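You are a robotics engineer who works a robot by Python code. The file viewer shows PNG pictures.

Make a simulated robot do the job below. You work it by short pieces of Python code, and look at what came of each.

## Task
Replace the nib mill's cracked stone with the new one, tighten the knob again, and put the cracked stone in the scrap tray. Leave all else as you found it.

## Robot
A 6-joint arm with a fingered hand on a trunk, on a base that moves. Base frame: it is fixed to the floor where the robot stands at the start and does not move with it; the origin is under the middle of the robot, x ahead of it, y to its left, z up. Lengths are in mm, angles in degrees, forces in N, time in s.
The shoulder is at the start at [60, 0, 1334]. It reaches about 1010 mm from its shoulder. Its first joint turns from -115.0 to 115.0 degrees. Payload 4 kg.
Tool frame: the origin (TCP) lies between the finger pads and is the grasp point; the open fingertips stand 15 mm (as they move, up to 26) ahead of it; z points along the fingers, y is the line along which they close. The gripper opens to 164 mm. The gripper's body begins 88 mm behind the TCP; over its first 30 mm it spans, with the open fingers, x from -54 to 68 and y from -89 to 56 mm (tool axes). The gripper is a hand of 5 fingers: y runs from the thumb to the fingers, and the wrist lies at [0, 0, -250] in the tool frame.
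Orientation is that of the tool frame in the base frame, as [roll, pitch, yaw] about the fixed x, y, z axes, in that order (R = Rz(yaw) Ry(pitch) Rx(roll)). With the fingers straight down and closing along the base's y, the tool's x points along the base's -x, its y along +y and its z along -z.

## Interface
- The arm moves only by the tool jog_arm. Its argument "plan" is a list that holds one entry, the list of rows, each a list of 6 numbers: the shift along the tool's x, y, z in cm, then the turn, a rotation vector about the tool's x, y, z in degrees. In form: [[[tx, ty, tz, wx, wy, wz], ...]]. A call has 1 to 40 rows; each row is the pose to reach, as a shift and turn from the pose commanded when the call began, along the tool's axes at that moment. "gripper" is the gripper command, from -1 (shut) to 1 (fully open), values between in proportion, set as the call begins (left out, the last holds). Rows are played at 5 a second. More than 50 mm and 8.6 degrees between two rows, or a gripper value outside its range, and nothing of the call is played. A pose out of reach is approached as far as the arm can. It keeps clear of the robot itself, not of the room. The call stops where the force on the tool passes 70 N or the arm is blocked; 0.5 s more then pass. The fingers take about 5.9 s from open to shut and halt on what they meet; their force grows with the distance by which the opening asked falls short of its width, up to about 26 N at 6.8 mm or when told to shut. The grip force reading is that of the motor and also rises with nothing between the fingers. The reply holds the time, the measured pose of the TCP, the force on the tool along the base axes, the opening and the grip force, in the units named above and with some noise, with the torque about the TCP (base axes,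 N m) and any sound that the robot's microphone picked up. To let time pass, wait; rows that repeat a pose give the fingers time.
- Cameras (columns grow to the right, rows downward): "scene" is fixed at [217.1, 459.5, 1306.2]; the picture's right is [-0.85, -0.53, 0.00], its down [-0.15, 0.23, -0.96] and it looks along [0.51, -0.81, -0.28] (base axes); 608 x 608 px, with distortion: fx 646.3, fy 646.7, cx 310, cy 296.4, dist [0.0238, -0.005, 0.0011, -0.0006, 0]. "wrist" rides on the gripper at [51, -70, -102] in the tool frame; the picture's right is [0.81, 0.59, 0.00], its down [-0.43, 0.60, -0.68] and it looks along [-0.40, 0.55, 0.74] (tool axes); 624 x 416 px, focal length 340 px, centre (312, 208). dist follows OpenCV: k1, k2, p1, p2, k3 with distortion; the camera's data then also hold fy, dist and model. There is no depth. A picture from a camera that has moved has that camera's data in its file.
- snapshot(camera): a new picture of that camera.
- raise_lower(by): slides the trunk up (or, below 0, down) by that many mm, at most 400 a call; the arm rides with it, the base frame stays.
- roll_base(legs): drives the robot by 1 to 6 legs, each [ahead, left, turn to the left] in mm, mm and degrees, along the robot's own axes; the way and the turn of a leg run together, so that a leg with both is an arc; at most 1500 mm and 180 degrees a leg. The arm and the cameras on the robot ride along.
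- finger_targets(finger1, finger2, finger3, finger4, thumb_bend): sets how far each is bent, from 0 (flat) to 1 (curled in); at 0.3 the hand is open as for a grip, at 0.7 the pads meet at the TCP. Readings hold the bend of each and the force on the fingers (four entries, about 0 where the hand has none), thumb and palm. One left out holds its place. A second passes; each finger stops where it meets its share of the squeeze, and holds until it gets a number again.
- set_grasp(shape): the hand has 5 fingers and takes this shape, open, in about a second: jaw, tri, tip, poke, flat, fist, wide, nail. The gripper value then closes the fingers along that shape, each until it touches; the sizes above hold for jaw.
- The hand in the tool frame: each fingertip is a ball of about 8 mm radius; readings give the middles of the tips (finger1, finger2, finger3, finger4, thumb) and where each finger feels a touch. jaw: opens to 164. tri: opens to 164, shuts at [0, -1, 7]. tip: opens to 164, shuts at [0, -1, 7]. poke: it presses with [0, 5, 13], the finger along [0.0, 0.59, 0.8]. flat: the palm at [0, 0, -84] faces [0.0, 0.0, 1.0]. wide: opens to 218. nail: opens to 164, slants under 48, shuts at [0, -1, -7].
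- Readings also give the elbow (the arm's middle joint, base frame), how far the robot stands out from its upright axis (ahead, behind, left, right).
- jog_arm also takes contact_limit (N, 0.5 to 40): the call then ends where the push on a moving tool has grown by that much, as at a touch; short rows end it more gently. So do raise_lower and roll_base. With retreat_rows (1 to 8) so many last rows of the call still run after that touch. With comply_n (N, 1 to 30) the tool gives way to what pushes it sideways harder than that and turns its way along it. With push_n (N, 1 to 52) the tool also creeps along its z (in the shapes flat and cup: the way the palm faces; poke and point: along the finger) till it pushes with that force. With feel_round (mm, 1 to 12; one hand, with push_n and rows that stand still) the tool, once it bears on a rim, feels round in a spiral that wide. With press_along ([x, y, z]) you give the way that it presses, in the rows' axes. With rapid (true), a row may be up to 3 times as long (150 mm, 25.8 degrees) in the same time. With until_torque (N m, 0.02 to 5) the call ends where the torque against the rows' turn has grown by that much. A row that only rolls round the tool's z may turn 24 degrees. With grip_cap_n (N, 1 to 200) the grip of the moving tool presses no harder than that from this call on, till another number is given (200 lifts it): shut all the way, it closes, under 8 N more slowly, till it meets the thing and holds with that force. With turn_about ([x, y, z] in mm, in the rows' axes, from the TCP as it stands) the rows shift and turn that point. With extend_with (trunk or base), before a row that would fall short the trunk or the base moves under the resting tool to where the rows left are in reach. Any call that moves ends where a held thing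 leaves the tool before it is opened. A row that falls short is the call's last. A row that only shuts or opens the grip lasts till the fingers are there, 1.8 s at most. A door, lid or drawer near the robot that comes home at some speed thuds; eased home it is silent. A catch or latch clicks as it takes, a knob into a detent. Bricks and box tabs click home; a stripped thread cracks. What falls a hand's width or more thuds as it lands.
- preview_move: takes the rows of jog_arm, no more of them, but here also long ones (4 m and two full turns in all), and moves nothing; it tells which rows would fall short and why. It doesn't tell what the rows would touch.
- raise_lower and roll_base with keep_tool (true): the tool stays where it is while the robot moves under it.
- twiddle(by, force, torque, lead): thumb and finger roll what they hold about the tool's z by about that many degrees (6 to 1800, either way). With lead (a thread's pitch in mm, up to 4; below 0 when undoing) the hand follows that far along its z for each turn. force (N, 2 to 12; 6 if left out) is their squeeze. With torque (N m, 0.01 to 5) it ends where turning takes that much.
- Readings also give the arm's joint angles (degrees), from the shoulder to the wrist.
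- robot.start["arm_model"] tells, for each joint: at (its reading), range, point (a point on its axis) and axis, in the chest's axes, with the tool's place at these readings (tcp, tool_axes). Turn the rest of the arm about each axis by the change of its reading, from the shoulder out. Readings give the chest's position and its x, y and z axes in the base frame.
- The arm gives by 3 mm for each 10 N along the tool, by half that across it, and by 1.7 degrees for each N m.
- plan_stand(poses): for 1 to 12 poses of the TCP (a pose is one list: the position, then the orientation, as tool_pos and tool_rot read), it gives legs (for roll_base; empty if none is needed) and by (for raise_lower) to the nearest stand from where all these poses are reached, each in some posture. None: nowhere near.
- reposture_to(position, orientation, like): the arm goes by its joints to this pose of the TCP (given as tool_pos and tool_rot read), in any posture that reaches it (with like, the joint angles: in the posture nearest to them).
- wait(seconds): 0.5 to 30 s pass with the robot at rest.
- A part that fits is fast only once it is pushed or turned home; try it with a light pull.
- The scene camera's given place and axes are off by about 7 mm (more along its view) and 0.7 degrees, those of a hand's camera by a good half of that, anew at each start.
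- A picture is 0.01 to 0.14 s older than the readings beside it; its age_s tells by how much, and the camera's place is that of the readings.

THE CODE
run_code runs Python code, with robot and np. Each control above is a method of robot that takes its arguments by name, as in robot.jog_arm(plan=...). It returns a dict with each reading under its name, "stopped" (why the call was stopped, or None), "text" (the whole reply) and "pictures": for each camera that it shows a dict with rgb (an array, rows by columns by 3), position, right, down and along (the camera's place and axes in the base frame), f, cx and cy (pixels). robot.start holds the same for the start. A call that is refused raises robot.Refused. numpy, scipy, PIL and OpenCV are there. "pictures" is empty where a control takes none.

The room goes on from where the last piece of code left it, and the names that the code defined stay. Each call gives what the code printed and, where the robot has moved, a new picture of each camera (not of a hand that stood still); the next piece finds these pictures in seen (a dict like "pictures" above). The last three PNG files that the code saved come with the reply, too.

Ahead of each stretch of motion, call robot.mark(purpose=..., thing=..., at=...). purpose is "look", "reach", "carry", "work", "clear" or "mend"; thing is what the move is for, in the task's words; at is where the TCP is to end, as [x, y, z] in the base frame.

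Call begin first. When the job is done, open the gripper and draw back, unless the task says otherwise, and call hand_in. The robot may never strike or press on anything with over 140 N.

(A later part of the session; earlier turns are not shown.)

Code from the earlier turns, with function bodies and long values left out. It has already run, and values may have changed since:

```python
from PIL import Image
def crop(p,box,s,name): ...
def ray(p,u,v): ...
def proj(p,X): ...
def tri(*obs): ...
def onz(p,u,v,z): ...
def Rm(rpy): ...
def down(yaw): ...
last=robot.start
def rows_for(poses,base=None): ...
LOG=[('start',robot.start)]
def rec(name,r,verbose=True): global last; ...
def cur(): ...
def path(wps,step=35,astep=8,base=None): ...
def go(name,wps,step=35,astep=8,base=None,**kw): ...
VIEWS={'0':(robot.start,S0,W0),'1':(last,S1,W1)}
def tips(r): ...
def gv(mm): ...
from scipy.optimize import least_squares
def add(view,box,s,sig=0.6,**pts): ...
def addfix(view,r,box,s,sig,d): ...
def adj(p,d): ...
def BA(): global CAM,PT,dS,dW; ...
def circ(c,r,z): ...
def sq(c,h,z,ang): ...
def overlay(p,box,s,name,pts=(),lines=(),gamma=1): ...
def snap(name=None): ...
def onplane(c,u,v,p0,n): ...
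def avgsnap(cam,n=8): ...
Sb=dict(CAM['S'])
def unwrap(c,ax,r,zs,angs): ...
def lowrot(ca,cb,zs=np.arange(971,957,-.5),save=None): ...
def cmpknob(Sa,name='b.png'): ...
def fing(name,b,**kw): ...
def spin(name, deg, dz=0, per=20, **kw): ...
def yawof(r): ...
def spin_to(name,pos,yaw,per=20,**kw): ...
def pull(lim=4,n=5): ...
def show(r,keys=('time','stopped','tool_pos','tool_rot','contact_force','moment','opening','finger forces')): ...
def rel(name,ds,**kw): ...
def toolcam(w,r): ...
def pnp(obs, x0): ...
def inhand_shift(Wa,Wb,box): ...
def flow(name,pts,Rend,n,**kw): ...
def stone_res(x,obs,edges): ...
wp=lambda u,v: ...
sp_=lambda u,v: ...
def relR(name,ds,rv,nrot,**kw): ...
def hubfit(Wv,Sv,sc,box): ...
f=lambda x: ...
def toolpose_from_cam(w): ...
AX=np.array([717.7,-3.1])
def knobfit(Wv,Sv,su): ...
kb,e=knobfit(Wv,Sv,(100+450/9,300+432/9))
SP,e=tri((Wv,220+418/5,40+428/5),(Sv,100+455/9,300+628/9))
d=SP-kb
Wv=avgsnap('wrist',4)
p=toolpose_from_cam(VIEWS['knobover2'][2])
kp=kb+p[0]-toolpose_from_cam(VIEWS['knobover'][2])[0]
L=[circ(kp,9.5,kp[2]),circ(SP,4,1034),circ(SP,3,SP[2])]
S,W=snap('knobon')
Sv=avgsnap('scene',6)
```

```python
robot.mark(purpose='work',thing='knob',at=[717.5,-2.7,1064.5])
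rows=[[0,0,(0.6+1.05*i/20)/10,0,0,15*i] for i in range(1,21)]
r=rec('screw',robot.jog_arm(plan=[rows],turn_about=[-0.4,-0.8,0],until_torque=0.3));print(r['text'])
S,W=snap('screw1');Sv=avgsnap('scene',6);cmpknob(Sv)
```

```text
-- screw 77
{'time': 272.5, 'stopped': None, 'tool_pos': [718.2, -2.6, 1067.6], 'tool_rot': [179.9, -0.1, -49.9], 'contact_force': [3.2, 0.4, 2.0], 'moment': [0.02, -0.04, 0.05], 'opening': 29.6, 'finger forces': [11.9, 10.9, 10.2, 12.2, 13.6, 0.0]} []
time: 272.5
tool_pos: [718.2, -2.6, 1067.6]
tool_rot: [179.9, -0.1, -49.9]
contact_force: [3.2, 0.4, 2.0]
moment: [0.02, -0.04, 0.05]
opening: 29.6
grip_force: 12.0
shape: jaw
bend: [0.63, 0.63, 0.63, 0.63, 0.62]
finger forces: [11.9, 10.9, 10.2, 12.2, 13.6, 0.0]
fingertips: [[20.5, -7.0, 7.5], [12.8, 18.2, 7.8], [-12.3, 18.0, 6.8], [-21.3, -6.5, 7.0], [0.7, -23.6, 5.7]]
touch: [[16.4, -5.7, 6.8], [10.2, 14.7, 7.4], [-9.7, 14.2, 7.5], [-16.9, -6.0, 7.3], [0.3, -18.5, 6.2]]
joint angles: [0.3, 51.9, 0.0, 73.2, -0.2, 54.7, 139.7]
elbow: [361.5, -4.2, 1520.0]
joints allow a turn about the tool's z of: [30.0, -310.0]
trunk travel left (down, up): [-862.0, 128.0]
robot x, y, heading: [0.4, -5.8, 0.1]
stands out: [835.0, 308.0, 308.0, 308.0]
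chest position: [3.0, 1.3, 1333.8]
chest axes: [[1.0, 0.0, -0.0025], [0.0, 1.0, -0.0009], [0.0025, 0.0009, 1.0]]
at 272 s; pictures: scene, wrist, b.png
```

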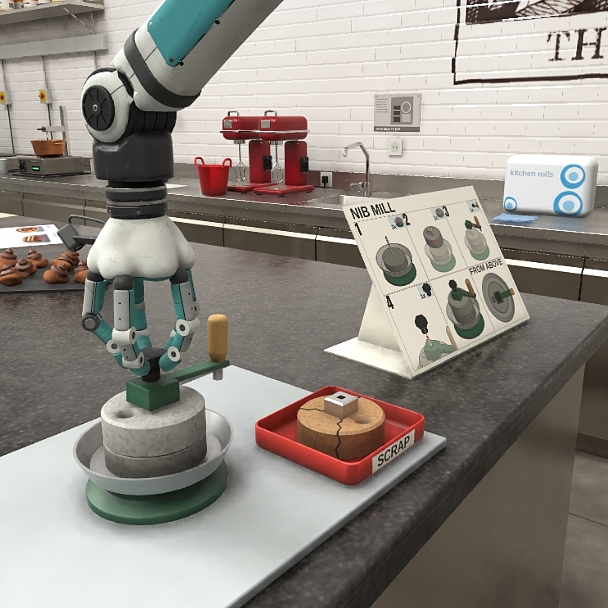

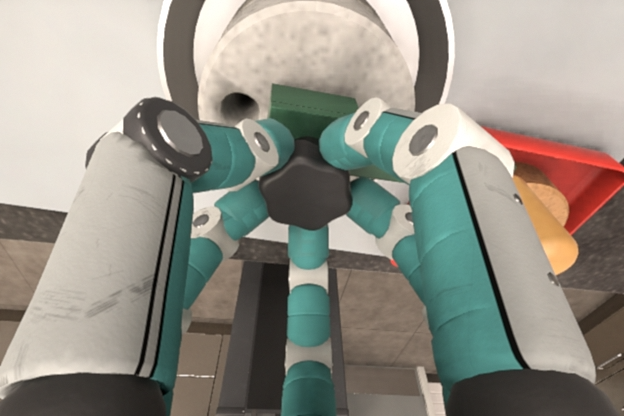

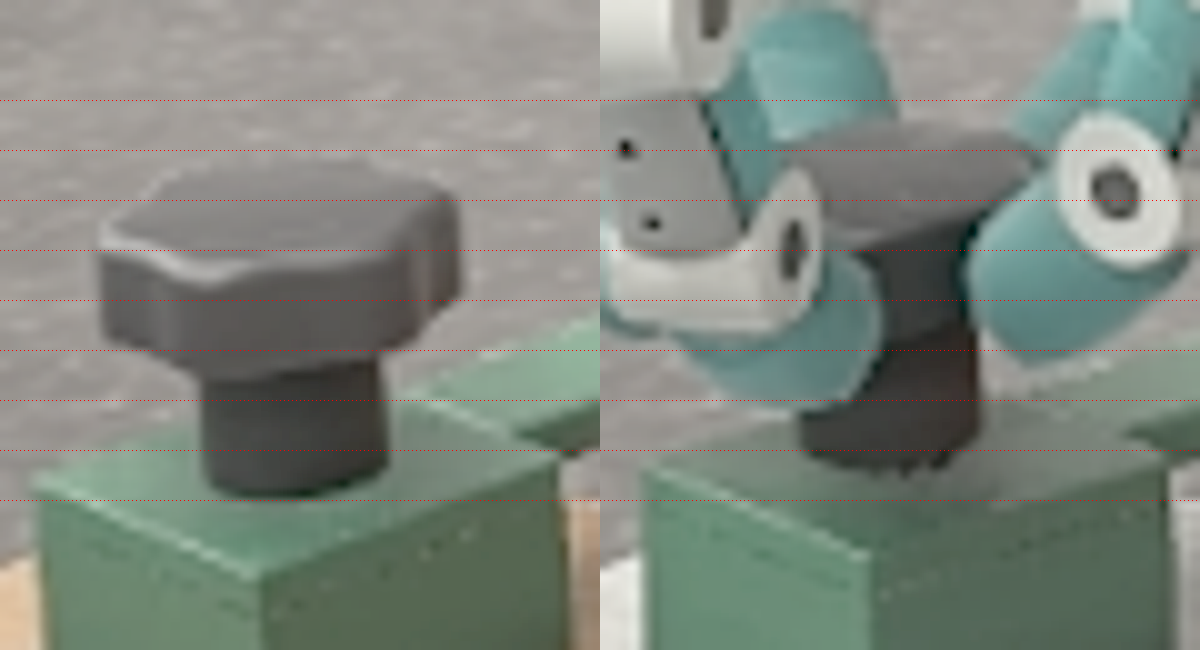

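```python
def windback(deg=300,d=(0,0,0)):
    rec('open',robot.jog_arm(plan=[[[0]*6]],gripper=gv(44)),verbose=False)
    if max(last['finger forces'])>1: rec('w',robot.wait(seconds=0.5))
    t=cur()[1].inv().apply(np.array(d,float))/10;n=int(np.ceil(deg/22))
    return rec('back',robot.jog_arm(plan=[[[*(t*i/n).tolist(),0,0,-deg*i/n] for i in range(1,n+1)]]))
def shut(cap=12):
    r=rec('grip',robot.jog_arm(plan=[[[0]*6]*2],gripper=-1,grip_cap_n=cap));return r
ON=300
for k in range(3):
    windback(300,(0.9,0.5,0.3) if k==0 else (0,0,0));shut()
    r=spin('screw',-300,dz=-1.05,per=18,until_torque=0.25);ON+=300
    if r['stopped']: break
S,W=snap('screw4');Sv=avgsnap('scene',6);cmpknob(Sv);print(ON,yawof(last))
```

```text
-- back 79
{'time': 277.0, 'stopped': None, 'tool_pos': [717.4, -3.5, 1066.9], 'tool_rot': [-179.9, -0.3, -109.7], 'contact_force': [-0.7, -0.4, -0.6], 'moment': [0.01, -0.02, -0.04], 'opening': 44.4, 'finger forces': [0.0, 0.1, 0.0, 0.1, 0.0, 0.2]} []
-- grip 80
{'time': 278.4, 'stopped': None, 'tool_pos': [717.0, -3.4, 1066.9], 'tool_rot': [179.9, -0.1, -110.0], 'contact_force': [-1.3, 0.0, -0.2], 'moment': [0.01, 0.05, -0.01], 'opening': 30.1, 'finger forces': [6.7, 9.0, 8.8, 7.8, 9.2, 0.1]} []
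-- screw 81
{'time': 282.2, 'stopped': None, 'tool_pos': [718.0, -2.2, 1067.1], 'tool_rot': [179.9, -0.1, -49.8], 'contact_force': [0.7, -0.4, -0.3], 'moment': [0.03, 0.04, 0.02], 'opening': 29.9, 'finger forces': [9.2, 11.3, 12.1, 11.3, 12.9, 0.1]} []
-- back 83
{'time': 286.6, 'stopped': None, 'tool_pos': [718.4, -1.6, 1066.0], 'tool_rot': [-179.8, -0.4, -109.5], 'contact_force': [0.0, -0.5, 0.9], 'moment': [-0.01, 0.01, 0.0], 'opening': 45.4, 'finger forces': [0.0, 0.0, 0.0, 0.1, 0.0, 0.0]} []
-- grip 84
{'time': 288.0, 'stopped': None, 'tool_pos': [718.2, -3.0, 1065.2], 'tool_rot': [-179.7, -0.3, -110.0], 'contact_force': [-0.4, -0.1, -0.6], 'moment': [0.0, 0.0, -0.06], 'opening': 32.7, 'finger forces': [10.5, 10.3, 9.8, 10.3, 8.9, 0.0]} []
-- screw 85
{'time': 292.0, 'stopped': None, 'tool_pos': [718.1, -4.2, 1064.4], 'tool_rot': [179.8, -0.1, -49.7], 'contact_force': [0.7, -0.2, 0.6], 'moment': [0.04, -0.09, 0.07], 'opening': 32.7, 'finger forces': [10.9, 10.2, 8.9, 11.2, 10.0, 0.0]} []
-- back 87
{'time': 296.7, 'stopped': None, 'tool_pos': [717.7, -3.9, 1064.8], 'tool_rot': [-179.9, -0.3, -109.9], 'contact_force': [-0.5, -0.1, 0.0], 'moment': [0.0, 0.01, -0.02], 'opening': 43.5, 'finger forces': [0.1, 0.1, 0.1, 0.0, 0.0, 0.0]} []
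-- grip 88
{'time': 298.4, 'stopped': None, 'tool_pos': [718.0, -3.7, 1064.4], 'tool_rot': [180.0, -0.2, -109.8], 'contact_force': [0.3, -0.3, -0.4], 'moment': [0.02, -0.03, -0.04], 'opening': 29.8, 'finger forces': [10.4, 8.8, 11.4, 9.0, 11.6, 0.1]} []
-- screw 89
{'time': 302.2, 'stopped': None, 'tool_pos': [718.9, -2.6, 1062.2], 'tool_rot': [179.9, -0.1, -49.7], 'contact_force': [1.4, 1.4, 0.4], 'moment': [0.03, -0.01, 0.01], 'opening': 30.3, 'finger forces': [11.3, 9.3, 11.4, 10.7, 12.4, 0.1]} []
1200 -49.7
at 302 s; pictures: scene, wrist, b.png
```

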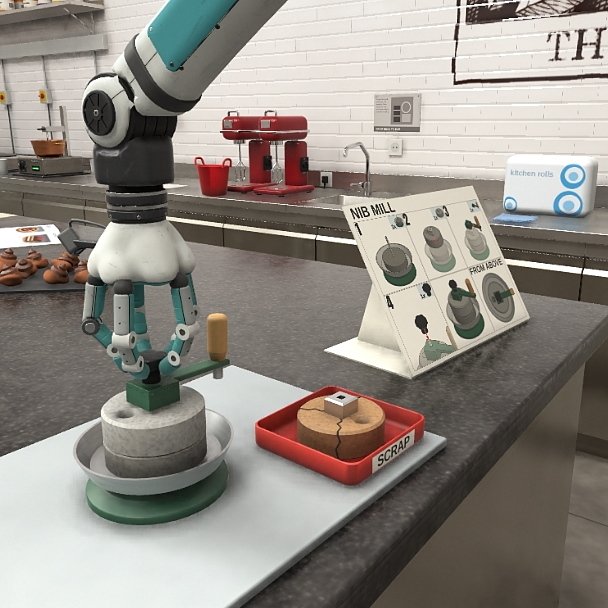

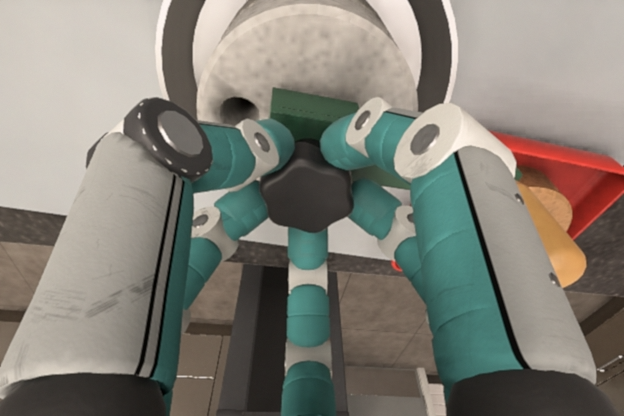

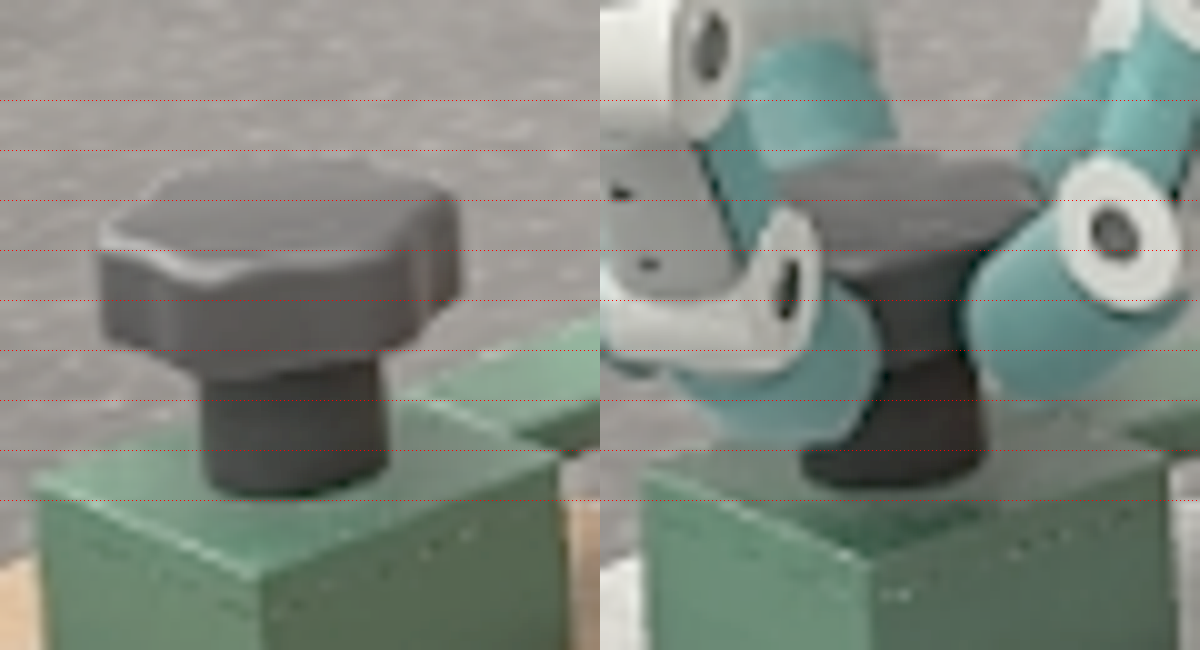

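```python
windback(300,(0.3,0.3,0.3));shut(22)
y0=yawof(last)
r=spin('tighten',-300,dz=-1.0,per=7.5,until_torque=0.3);print(r['text'])
print('turned',y0-yawof(last))
S,W=snap('tight1');Sv=avgsnap('scene',6);cmpknob(Sv);print('lower',lowrot(Sb,Sv))
```

```text
-- back 91
{'time': 306.6, 'stopped': None, 'tool_pos': [718.2, -3.2, 1064.4], 'tool_rot': [-179.8, -0.4, -109.5], 'contact_force': [0.5, 0.5, 0.0], 'moment': [0.01, 0.0, 0.02], 'opening': 43.7, 'finger forces': [0.0, 0.0, 0.0, 0.0, 0.0, 0.1]} []
-- grip 92
{'time': 308.2, 'stopped': None, 'tool_pos': [718.1, -3.4, 1063.6], 'tool_rot': [-179.8, -0.3, -109.7], 'contact_force': [0.5, -0.1, -0.2], 'moment': [0.03, 0.01, 0.06], 'opening': 30.9, 'finger forces': [18.0, 20.0, 18.4, 19.3, 19.8, 0.1]} []
-- tighten 93
{'time': 316.7, 'stopped': None, 'tool_pos': [719.7, -3.1, 1062.8], 'tool_rot': [179.9, -0.3, -49.4], 'contact_force': [0.2, 0.9, 0.0], 'moment': [0.04, -0.04, 0.3], 'opening': 31.1, 'finger forces': [19.8, 22.3, 18.5, 18.8, 19.5, 0.0]} []
time: 316.7
tool_pos: [719.7, -3.1, 1062.8]
tool_rot: [179.9, -0.3, -49.4]
contact_force: [0.2, 0.9, 0.0]
moment: [0.04, -0.04, 0.3]
opening: 31.1
grip_force: 22.0
shape: jaw
bend: [0.64, 0.63, 0.63, 0.63, 0.62]
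finger forces: [19.8, 22.3, 18.5, 18.8, 19.5, 0.0]
fingertips: [[19.3, -7.8, 6.8], [15.1, 17.1, 6.7], [-11.8, 19.2, 5.9], [-22.5, -6.7, 6.1], [0.1, -21.4, 6.3]]
touch: [[16.0, -5.9, 5.3], [11.6, 13.4, 7.6], [-9.9, 15.0, 6.4], [-17.5, -3.6, 6.8], [-1.1, -17.5, 5.7]]
joint angles: [0.2, 52.4, 0.0, 73.2, -0.2, 54.1, 139.4]
elbow: [362.4, -1.6, 1515.5]
joints allow a turn about the tool's z of: [30.0, -310.0]
trunk travel left (down, up): [-862.0, 128.0]
robot x, y, heading: [0.4, -5.8, 0.1]
stands out: [836.0, 308.0, 308.0, 308.0]
chest position: [3.4, 1.4, 1334.7]
chest axes: [[1.0, -0.0001, -0.0027], [0.0001, 1.0, -0.001], [0.0027, 0.001, 1.0]]
turned 299.7
lower [(0.76, 2.0), (0.75, 2.5), (0.67, 1.5), (0.65, 3.0), (0.51, 1.0), (0.47, 3.5)]
at 317 s; pictures: scene, wrist, b.png
```

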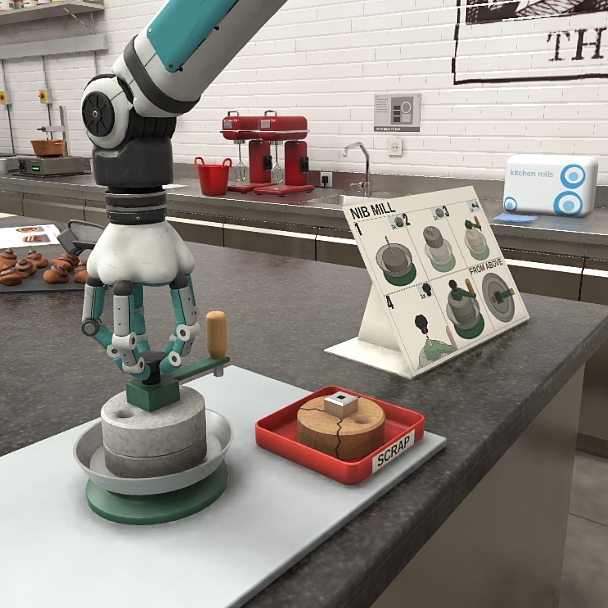

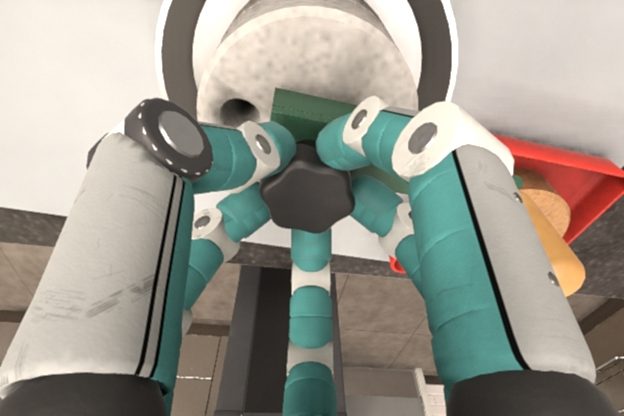

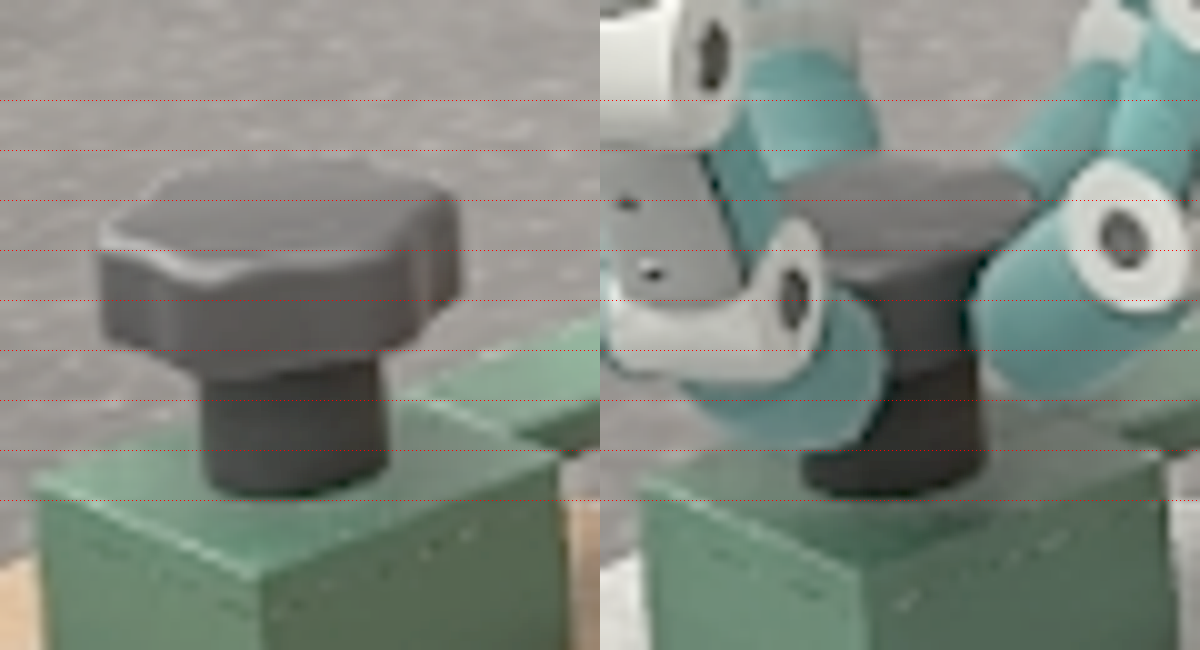

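```python
Wa=W
for k in range(3):
    rows=[[0,0,0,0,0,a] for a in (2,4,6,8)]
    r=rec('snug',robot.jog_arm(plan=[rows],until_torque=0.3))
    if r['stopped'] or r['moment'][2]>0.55: break
print(r['text'])
S,W=snap('tight2');Sv=avgsnap('scene',6);cmpknob(Sv);print('lower',lowrot(Sb,Sv))
ims=[np.array(Image.fromarray(c['rgb']).crop((235,85,385,245)).resize((600,640),Image.BICUBIC)) for c in (Wa,W)]
Image.fromarray((255*(np.hstack(ims)/255.)**.6).astype(np.uint8)).save('a.png')
```

```text
-- snug 94
{'time': 317.9, 'stopped': None, 'tool_pos': [719.6, -3.3, 1062.8], 'tool_rot': [-180.0, -0.2, -56.9], 'contact_force': [2.4, 0.7, 0.0], 'moment': [0.04, -0.06, 0.41], 'opening': 31.1, 'finger forces': [20.1, 22.1, 18.5, 19.3, 20.1, 0.0]} []
-- snug 95
{'time': 319.2, 'stopped': None, 'tool_pos': [719.6, -3.4, 1062.8], 'tool_rot': [-180.0, -0.5, -65.0], 'contact_force': [1.5, 0.5, -0.4], 'moment': [0.0, 0.01, 0.55], 'opening': 31.1, 'finger forces': [20.0, 22.5, 18.3, 19.2, 20.1, 0.0]} []
-- snug 96
{'time': 320.4, 'stopped': None, 'tool_pos': [719.5, -3.4, 1062.8], 'tool_rot': [-179.9, -0.6, -72.3], 'contact_force': [2.1, 0.0, -0.2], 'moment': [0.08, -0.06, 0.69], 'opening': 31.1, 'finger forces': [19.0, 22.6, 17.9, 19.0, 20.1, 0.1]} []
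time: 320.4
tool_pos: [719.5, -3.4, 1062.8]
tool_rot: [-179.9, -0.6, -72.3]
contact_force: [2.1, 0.0, -0.2]
moment: [0.08, -0.06, 0.69]
opening: 31.1
grip_force: 21.7
shape: jaw
bend: [0.64, 0.63, 0.63, 0.63, 0.62]
finger forces: [19.0, 22.6, 17.9, 19.0, 20.1, 0.1]
fingertips: [[20.8, -6.5, 6.0], [14.8, 17.1, 5.8], [-12.7, 18.8, 6.1], [-21.8, -6.6, 5.9], [0.1, -21.4, 6.3]]
touch: [[16.0, -5.3, 5.6], [11.3, 13.7, 6.5], [-9.6, 15.7, 7.0], [-16.5, -4.7, 7.5], [0.0, -17.3, 5.4]]
joint angles: [0.2, 52.4, 0.0, 73.2, -0.5, 54.1, 162.5]
elbow: [362.4, -1.6, 1515.5]
joints allow a turn about the tool's z of: [0.0, -330.0]
trunk travel left (down, up): [-862.0, 128.0]
robot x, y, heading: [0.4, -5.8, 0.1]
stands out: [829.0, 308.0, 308.0, 308.0]
chest position: [3.5, 1.4, 1334.7]
chest axes: [[1.0, 0.0, -0.0028], [0.0, 1.0, -0.0009], [0.0028, 0.0009, 1.0]]
lower [(0.76, 2.5), (0.76, 2.0), (0.67, 1.5), (0.66, 3.0), (0.51, 1.0), (0.48, 3.5)]
at 320 s; pictures: scene, wrist, b.png, a.png
```

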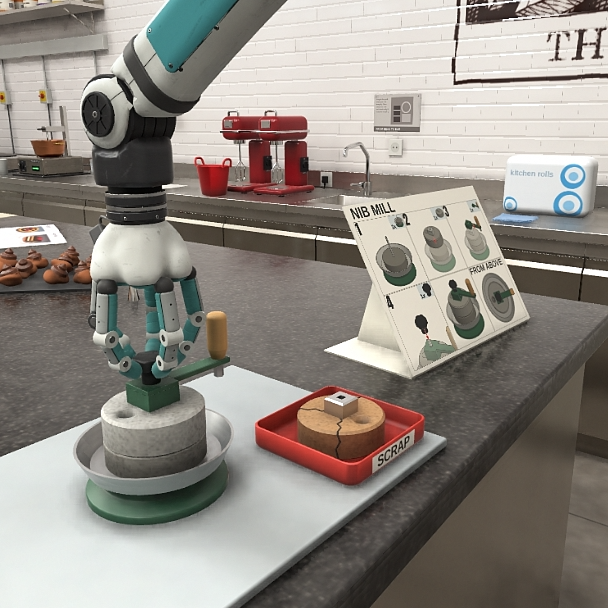

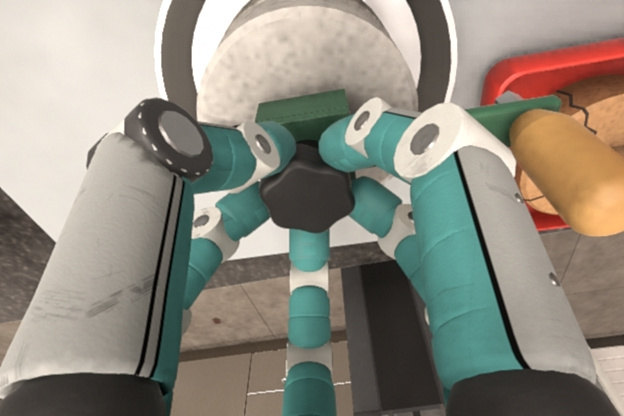

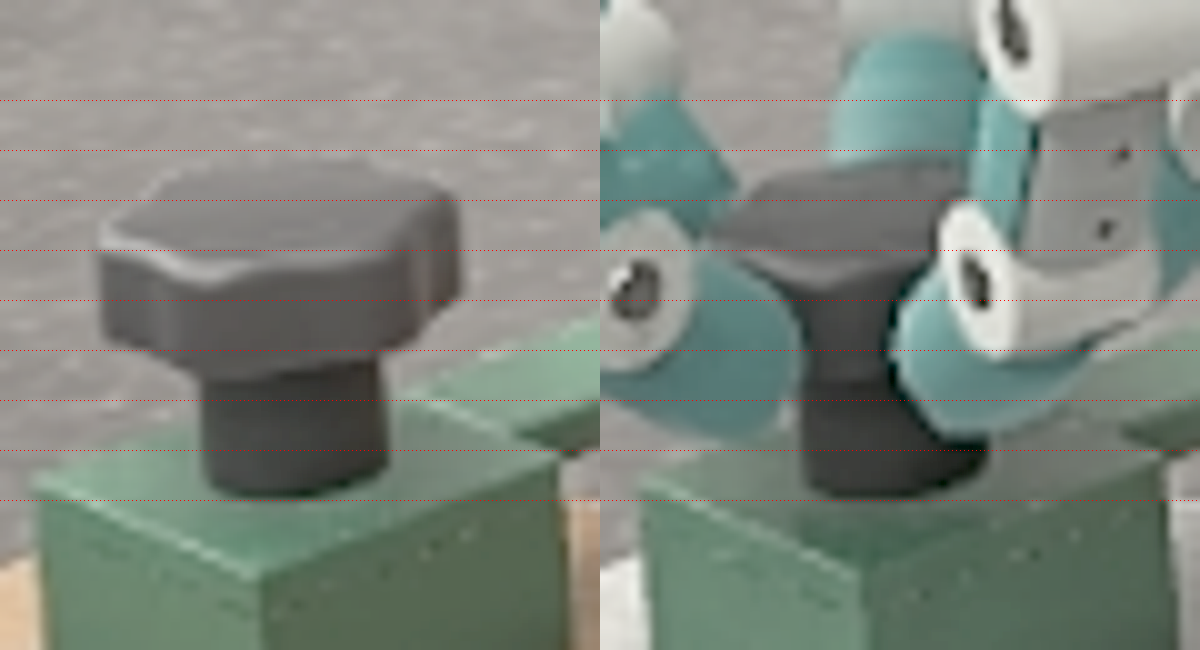

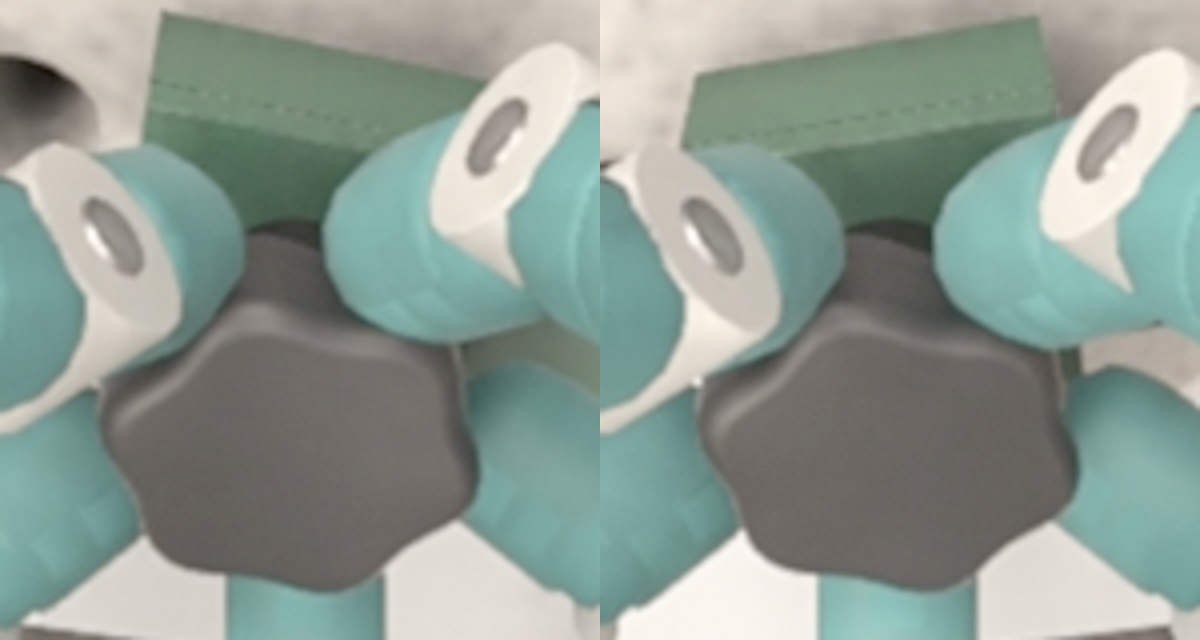

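```python
robot.mark(purpose='clear',thing='knob',at=[665,-5,1175])
r=rec('open',robot.jog_arm(plan=[[[0]*6]],gripper=gv(50),grip_cap_n=200))
if max(r['finger forces'])>1: r=rec('w',robot.wait(seconds=0.5))
r=flow('up',[[719,-3.4,1090],[718,-3.4,1122]],down(-70),6)
S,W=snap('done1');crop(W,(170,0,470,290),3.5,'a.png')
r=flow('away',[[705,-4,1155],[665,-5,1175]],down(-60),7,gripper=1)
S,W=snap('done');Sv=avgsnap('scene',8);cmpknob(Sv)
Image.fromarray(np.hstack([Sb['rgb'][230:],Sv['rgb'][230:]])).save('c.png')
```

```text
-- open 97
{'time': 321.8, 'stopped': None, 'tool_pos': [718.4, -3.1, 1063.9], 'tool_rot': [179.9, -0.5, -73.5], 'contact_force': [0.0, -0.1, 0.5], 'moment': [0.01, 0.01, 0.01], 'opening': 50.9, 'finger forces': [0.0, 0.0, 0.1, 0.1, 0.1, 0.1]} []
-- up 98
{'time': 323.4, 'stopped': None, 'tool_pos': [717.3, -3.5, 1121.7], 'tool_rot': [-179.8, 0.0, -70.1], 'contact_force': [-0.6, -0.7, 0.0], 'moment': [-0.02, 0.03, 0.01], 'opening': 50.6, 'finger forces': [0.0, 0.2, 0.0, 0.0, 0.0, 0.0]} []
-- away 99
{'time': 325.3, 'stopped': None, 'tool_pos': [665.0, -6.0, 1175.0], 'tool_rot': [179.8, 0.0, -60.1], 'contact_force': [0.1, 0.1, -0.2], 'moment': [-0.03, -0.02, 0.02], 'opening': 151.1, 'finger forces': [0.0, 0.1, 0.1, 0.0, 0.0, 0.0]} []
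at 325 s; pictures: scene, wrist, a.png, b.png, c.png
```

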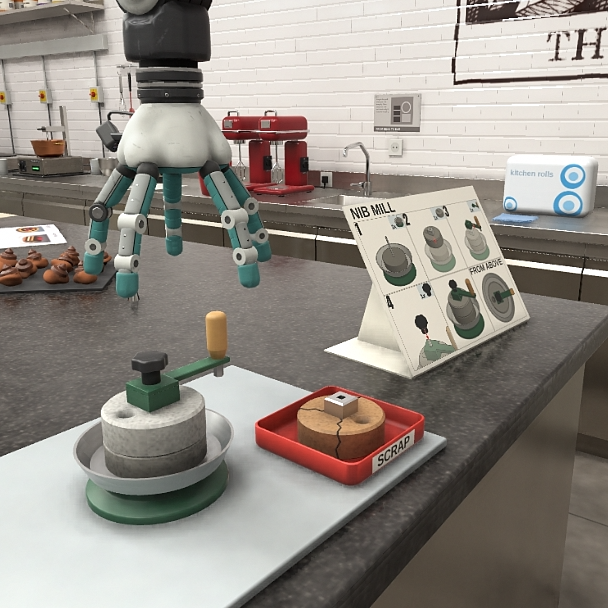

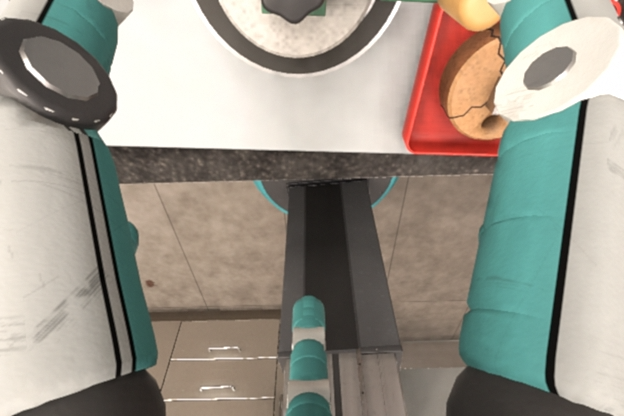

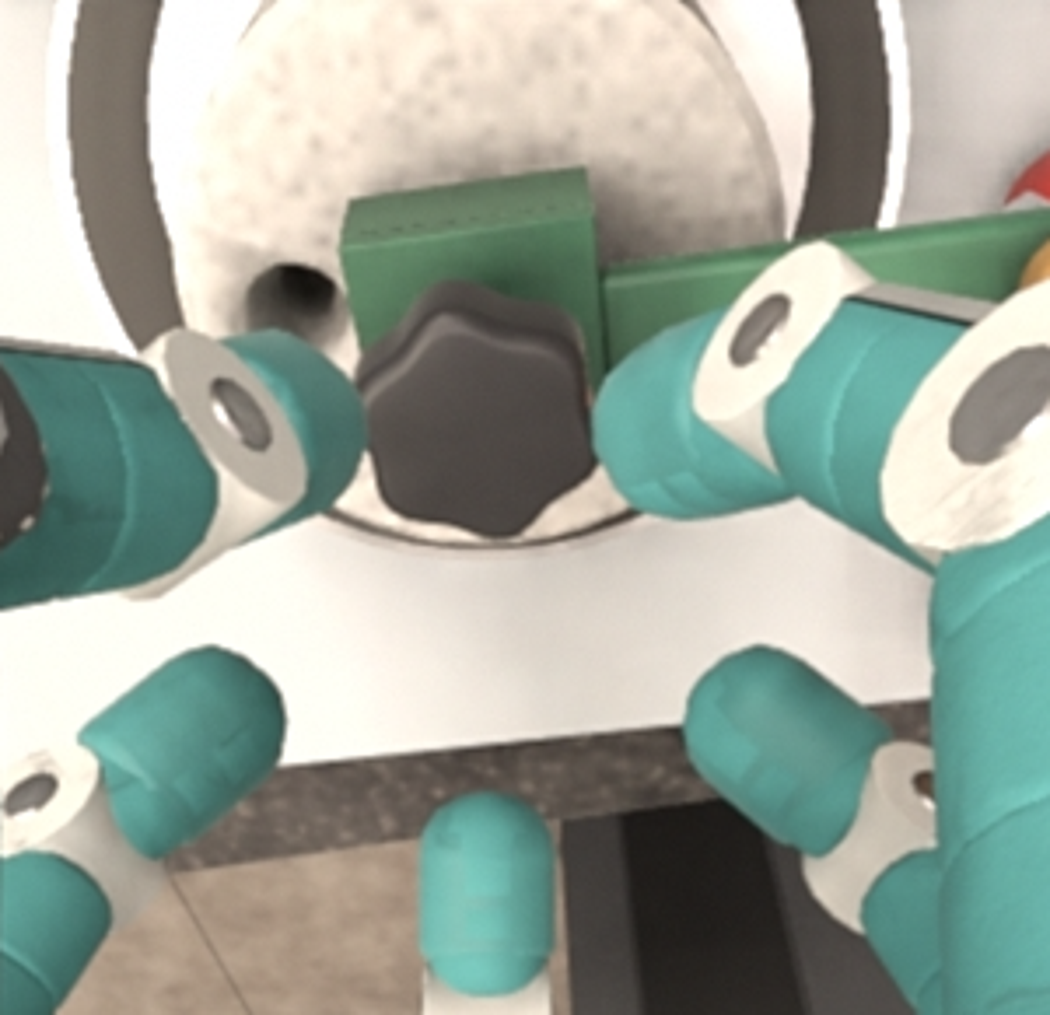

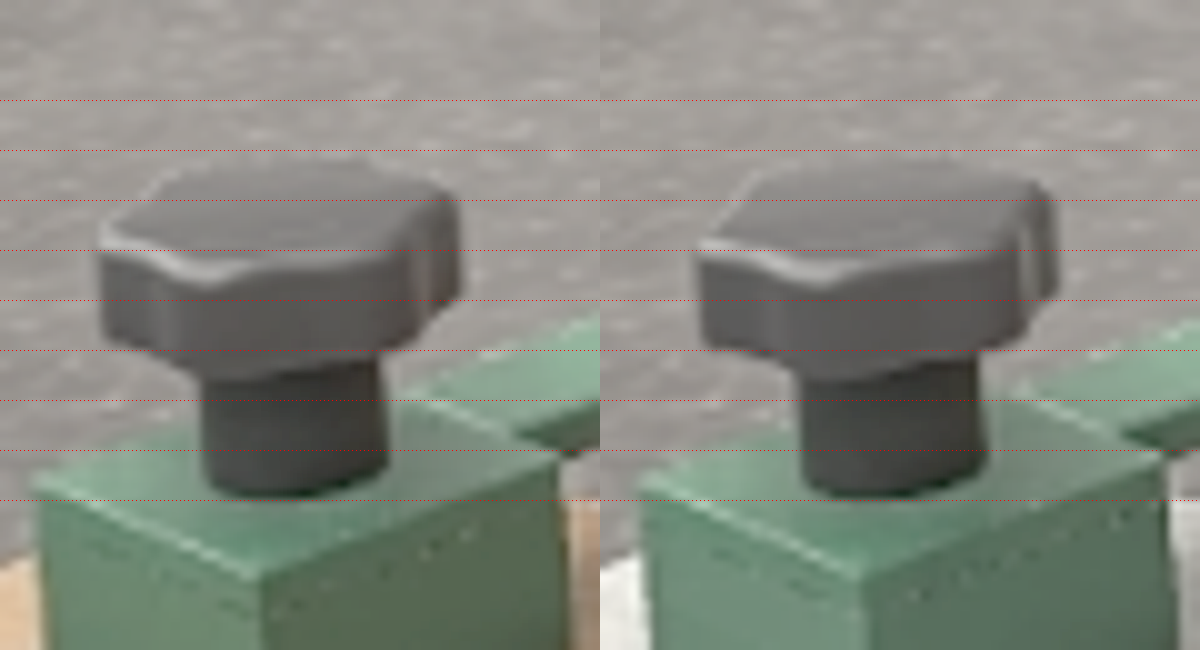

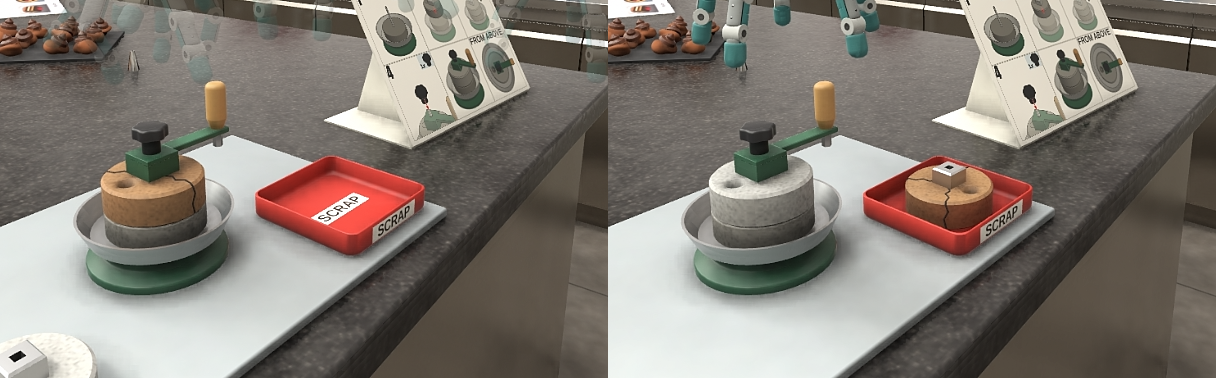

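```python
print(sorted({k for n,r in LOG for k in r}))
print([(i,n) for i,(n,r) in enumerate(LOG) if any(w in r['text'].lower() for w in ('thud','crack','click','sound'))])
print({r['stopped'][15:70] for n,r in LOG if r['stopped']})
```

```text
['arm_model', 'bend', 'chest axes', 'chest position', 'contact_force', 'elbow', 'finger forces', 'fingers rolled', 'fingertips', 'grip_force', 'joint angles', "joints allow a turn about the tool's z of", 'mean force', 'moment', 'opening', 'pictures', 'robot x, y, heading', 'shape', 'stands out', 'stopped', 'stopped in row 10', 'stopped in row 15', 'stopped in row 16', 'stopped in row 17', 'stopped in row 19', 'stopped in row 3', 'stopped in row 9', 'strokes', 'text', 'time', 'tool_pos', 'tool_rot', 'touch', 'trunk travel left (down, up)']
[]
{'9: the force on the tool changed by as much as was aske', '3: the force on the tool changed by as much as was aske', '15: the force on the tool changed by as much as was ask', '10: the force on the tool changed by as much as was ask', '19: the force on the tool changed by as much as was ask', '16: the force on the tool changed by as much as was ask', '17: the force on the tool changed by as much as was ask'}
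at 325 s; pictures: none, as the robot has not moved
```

Request:
hand_in()

```text
Handed in.
```

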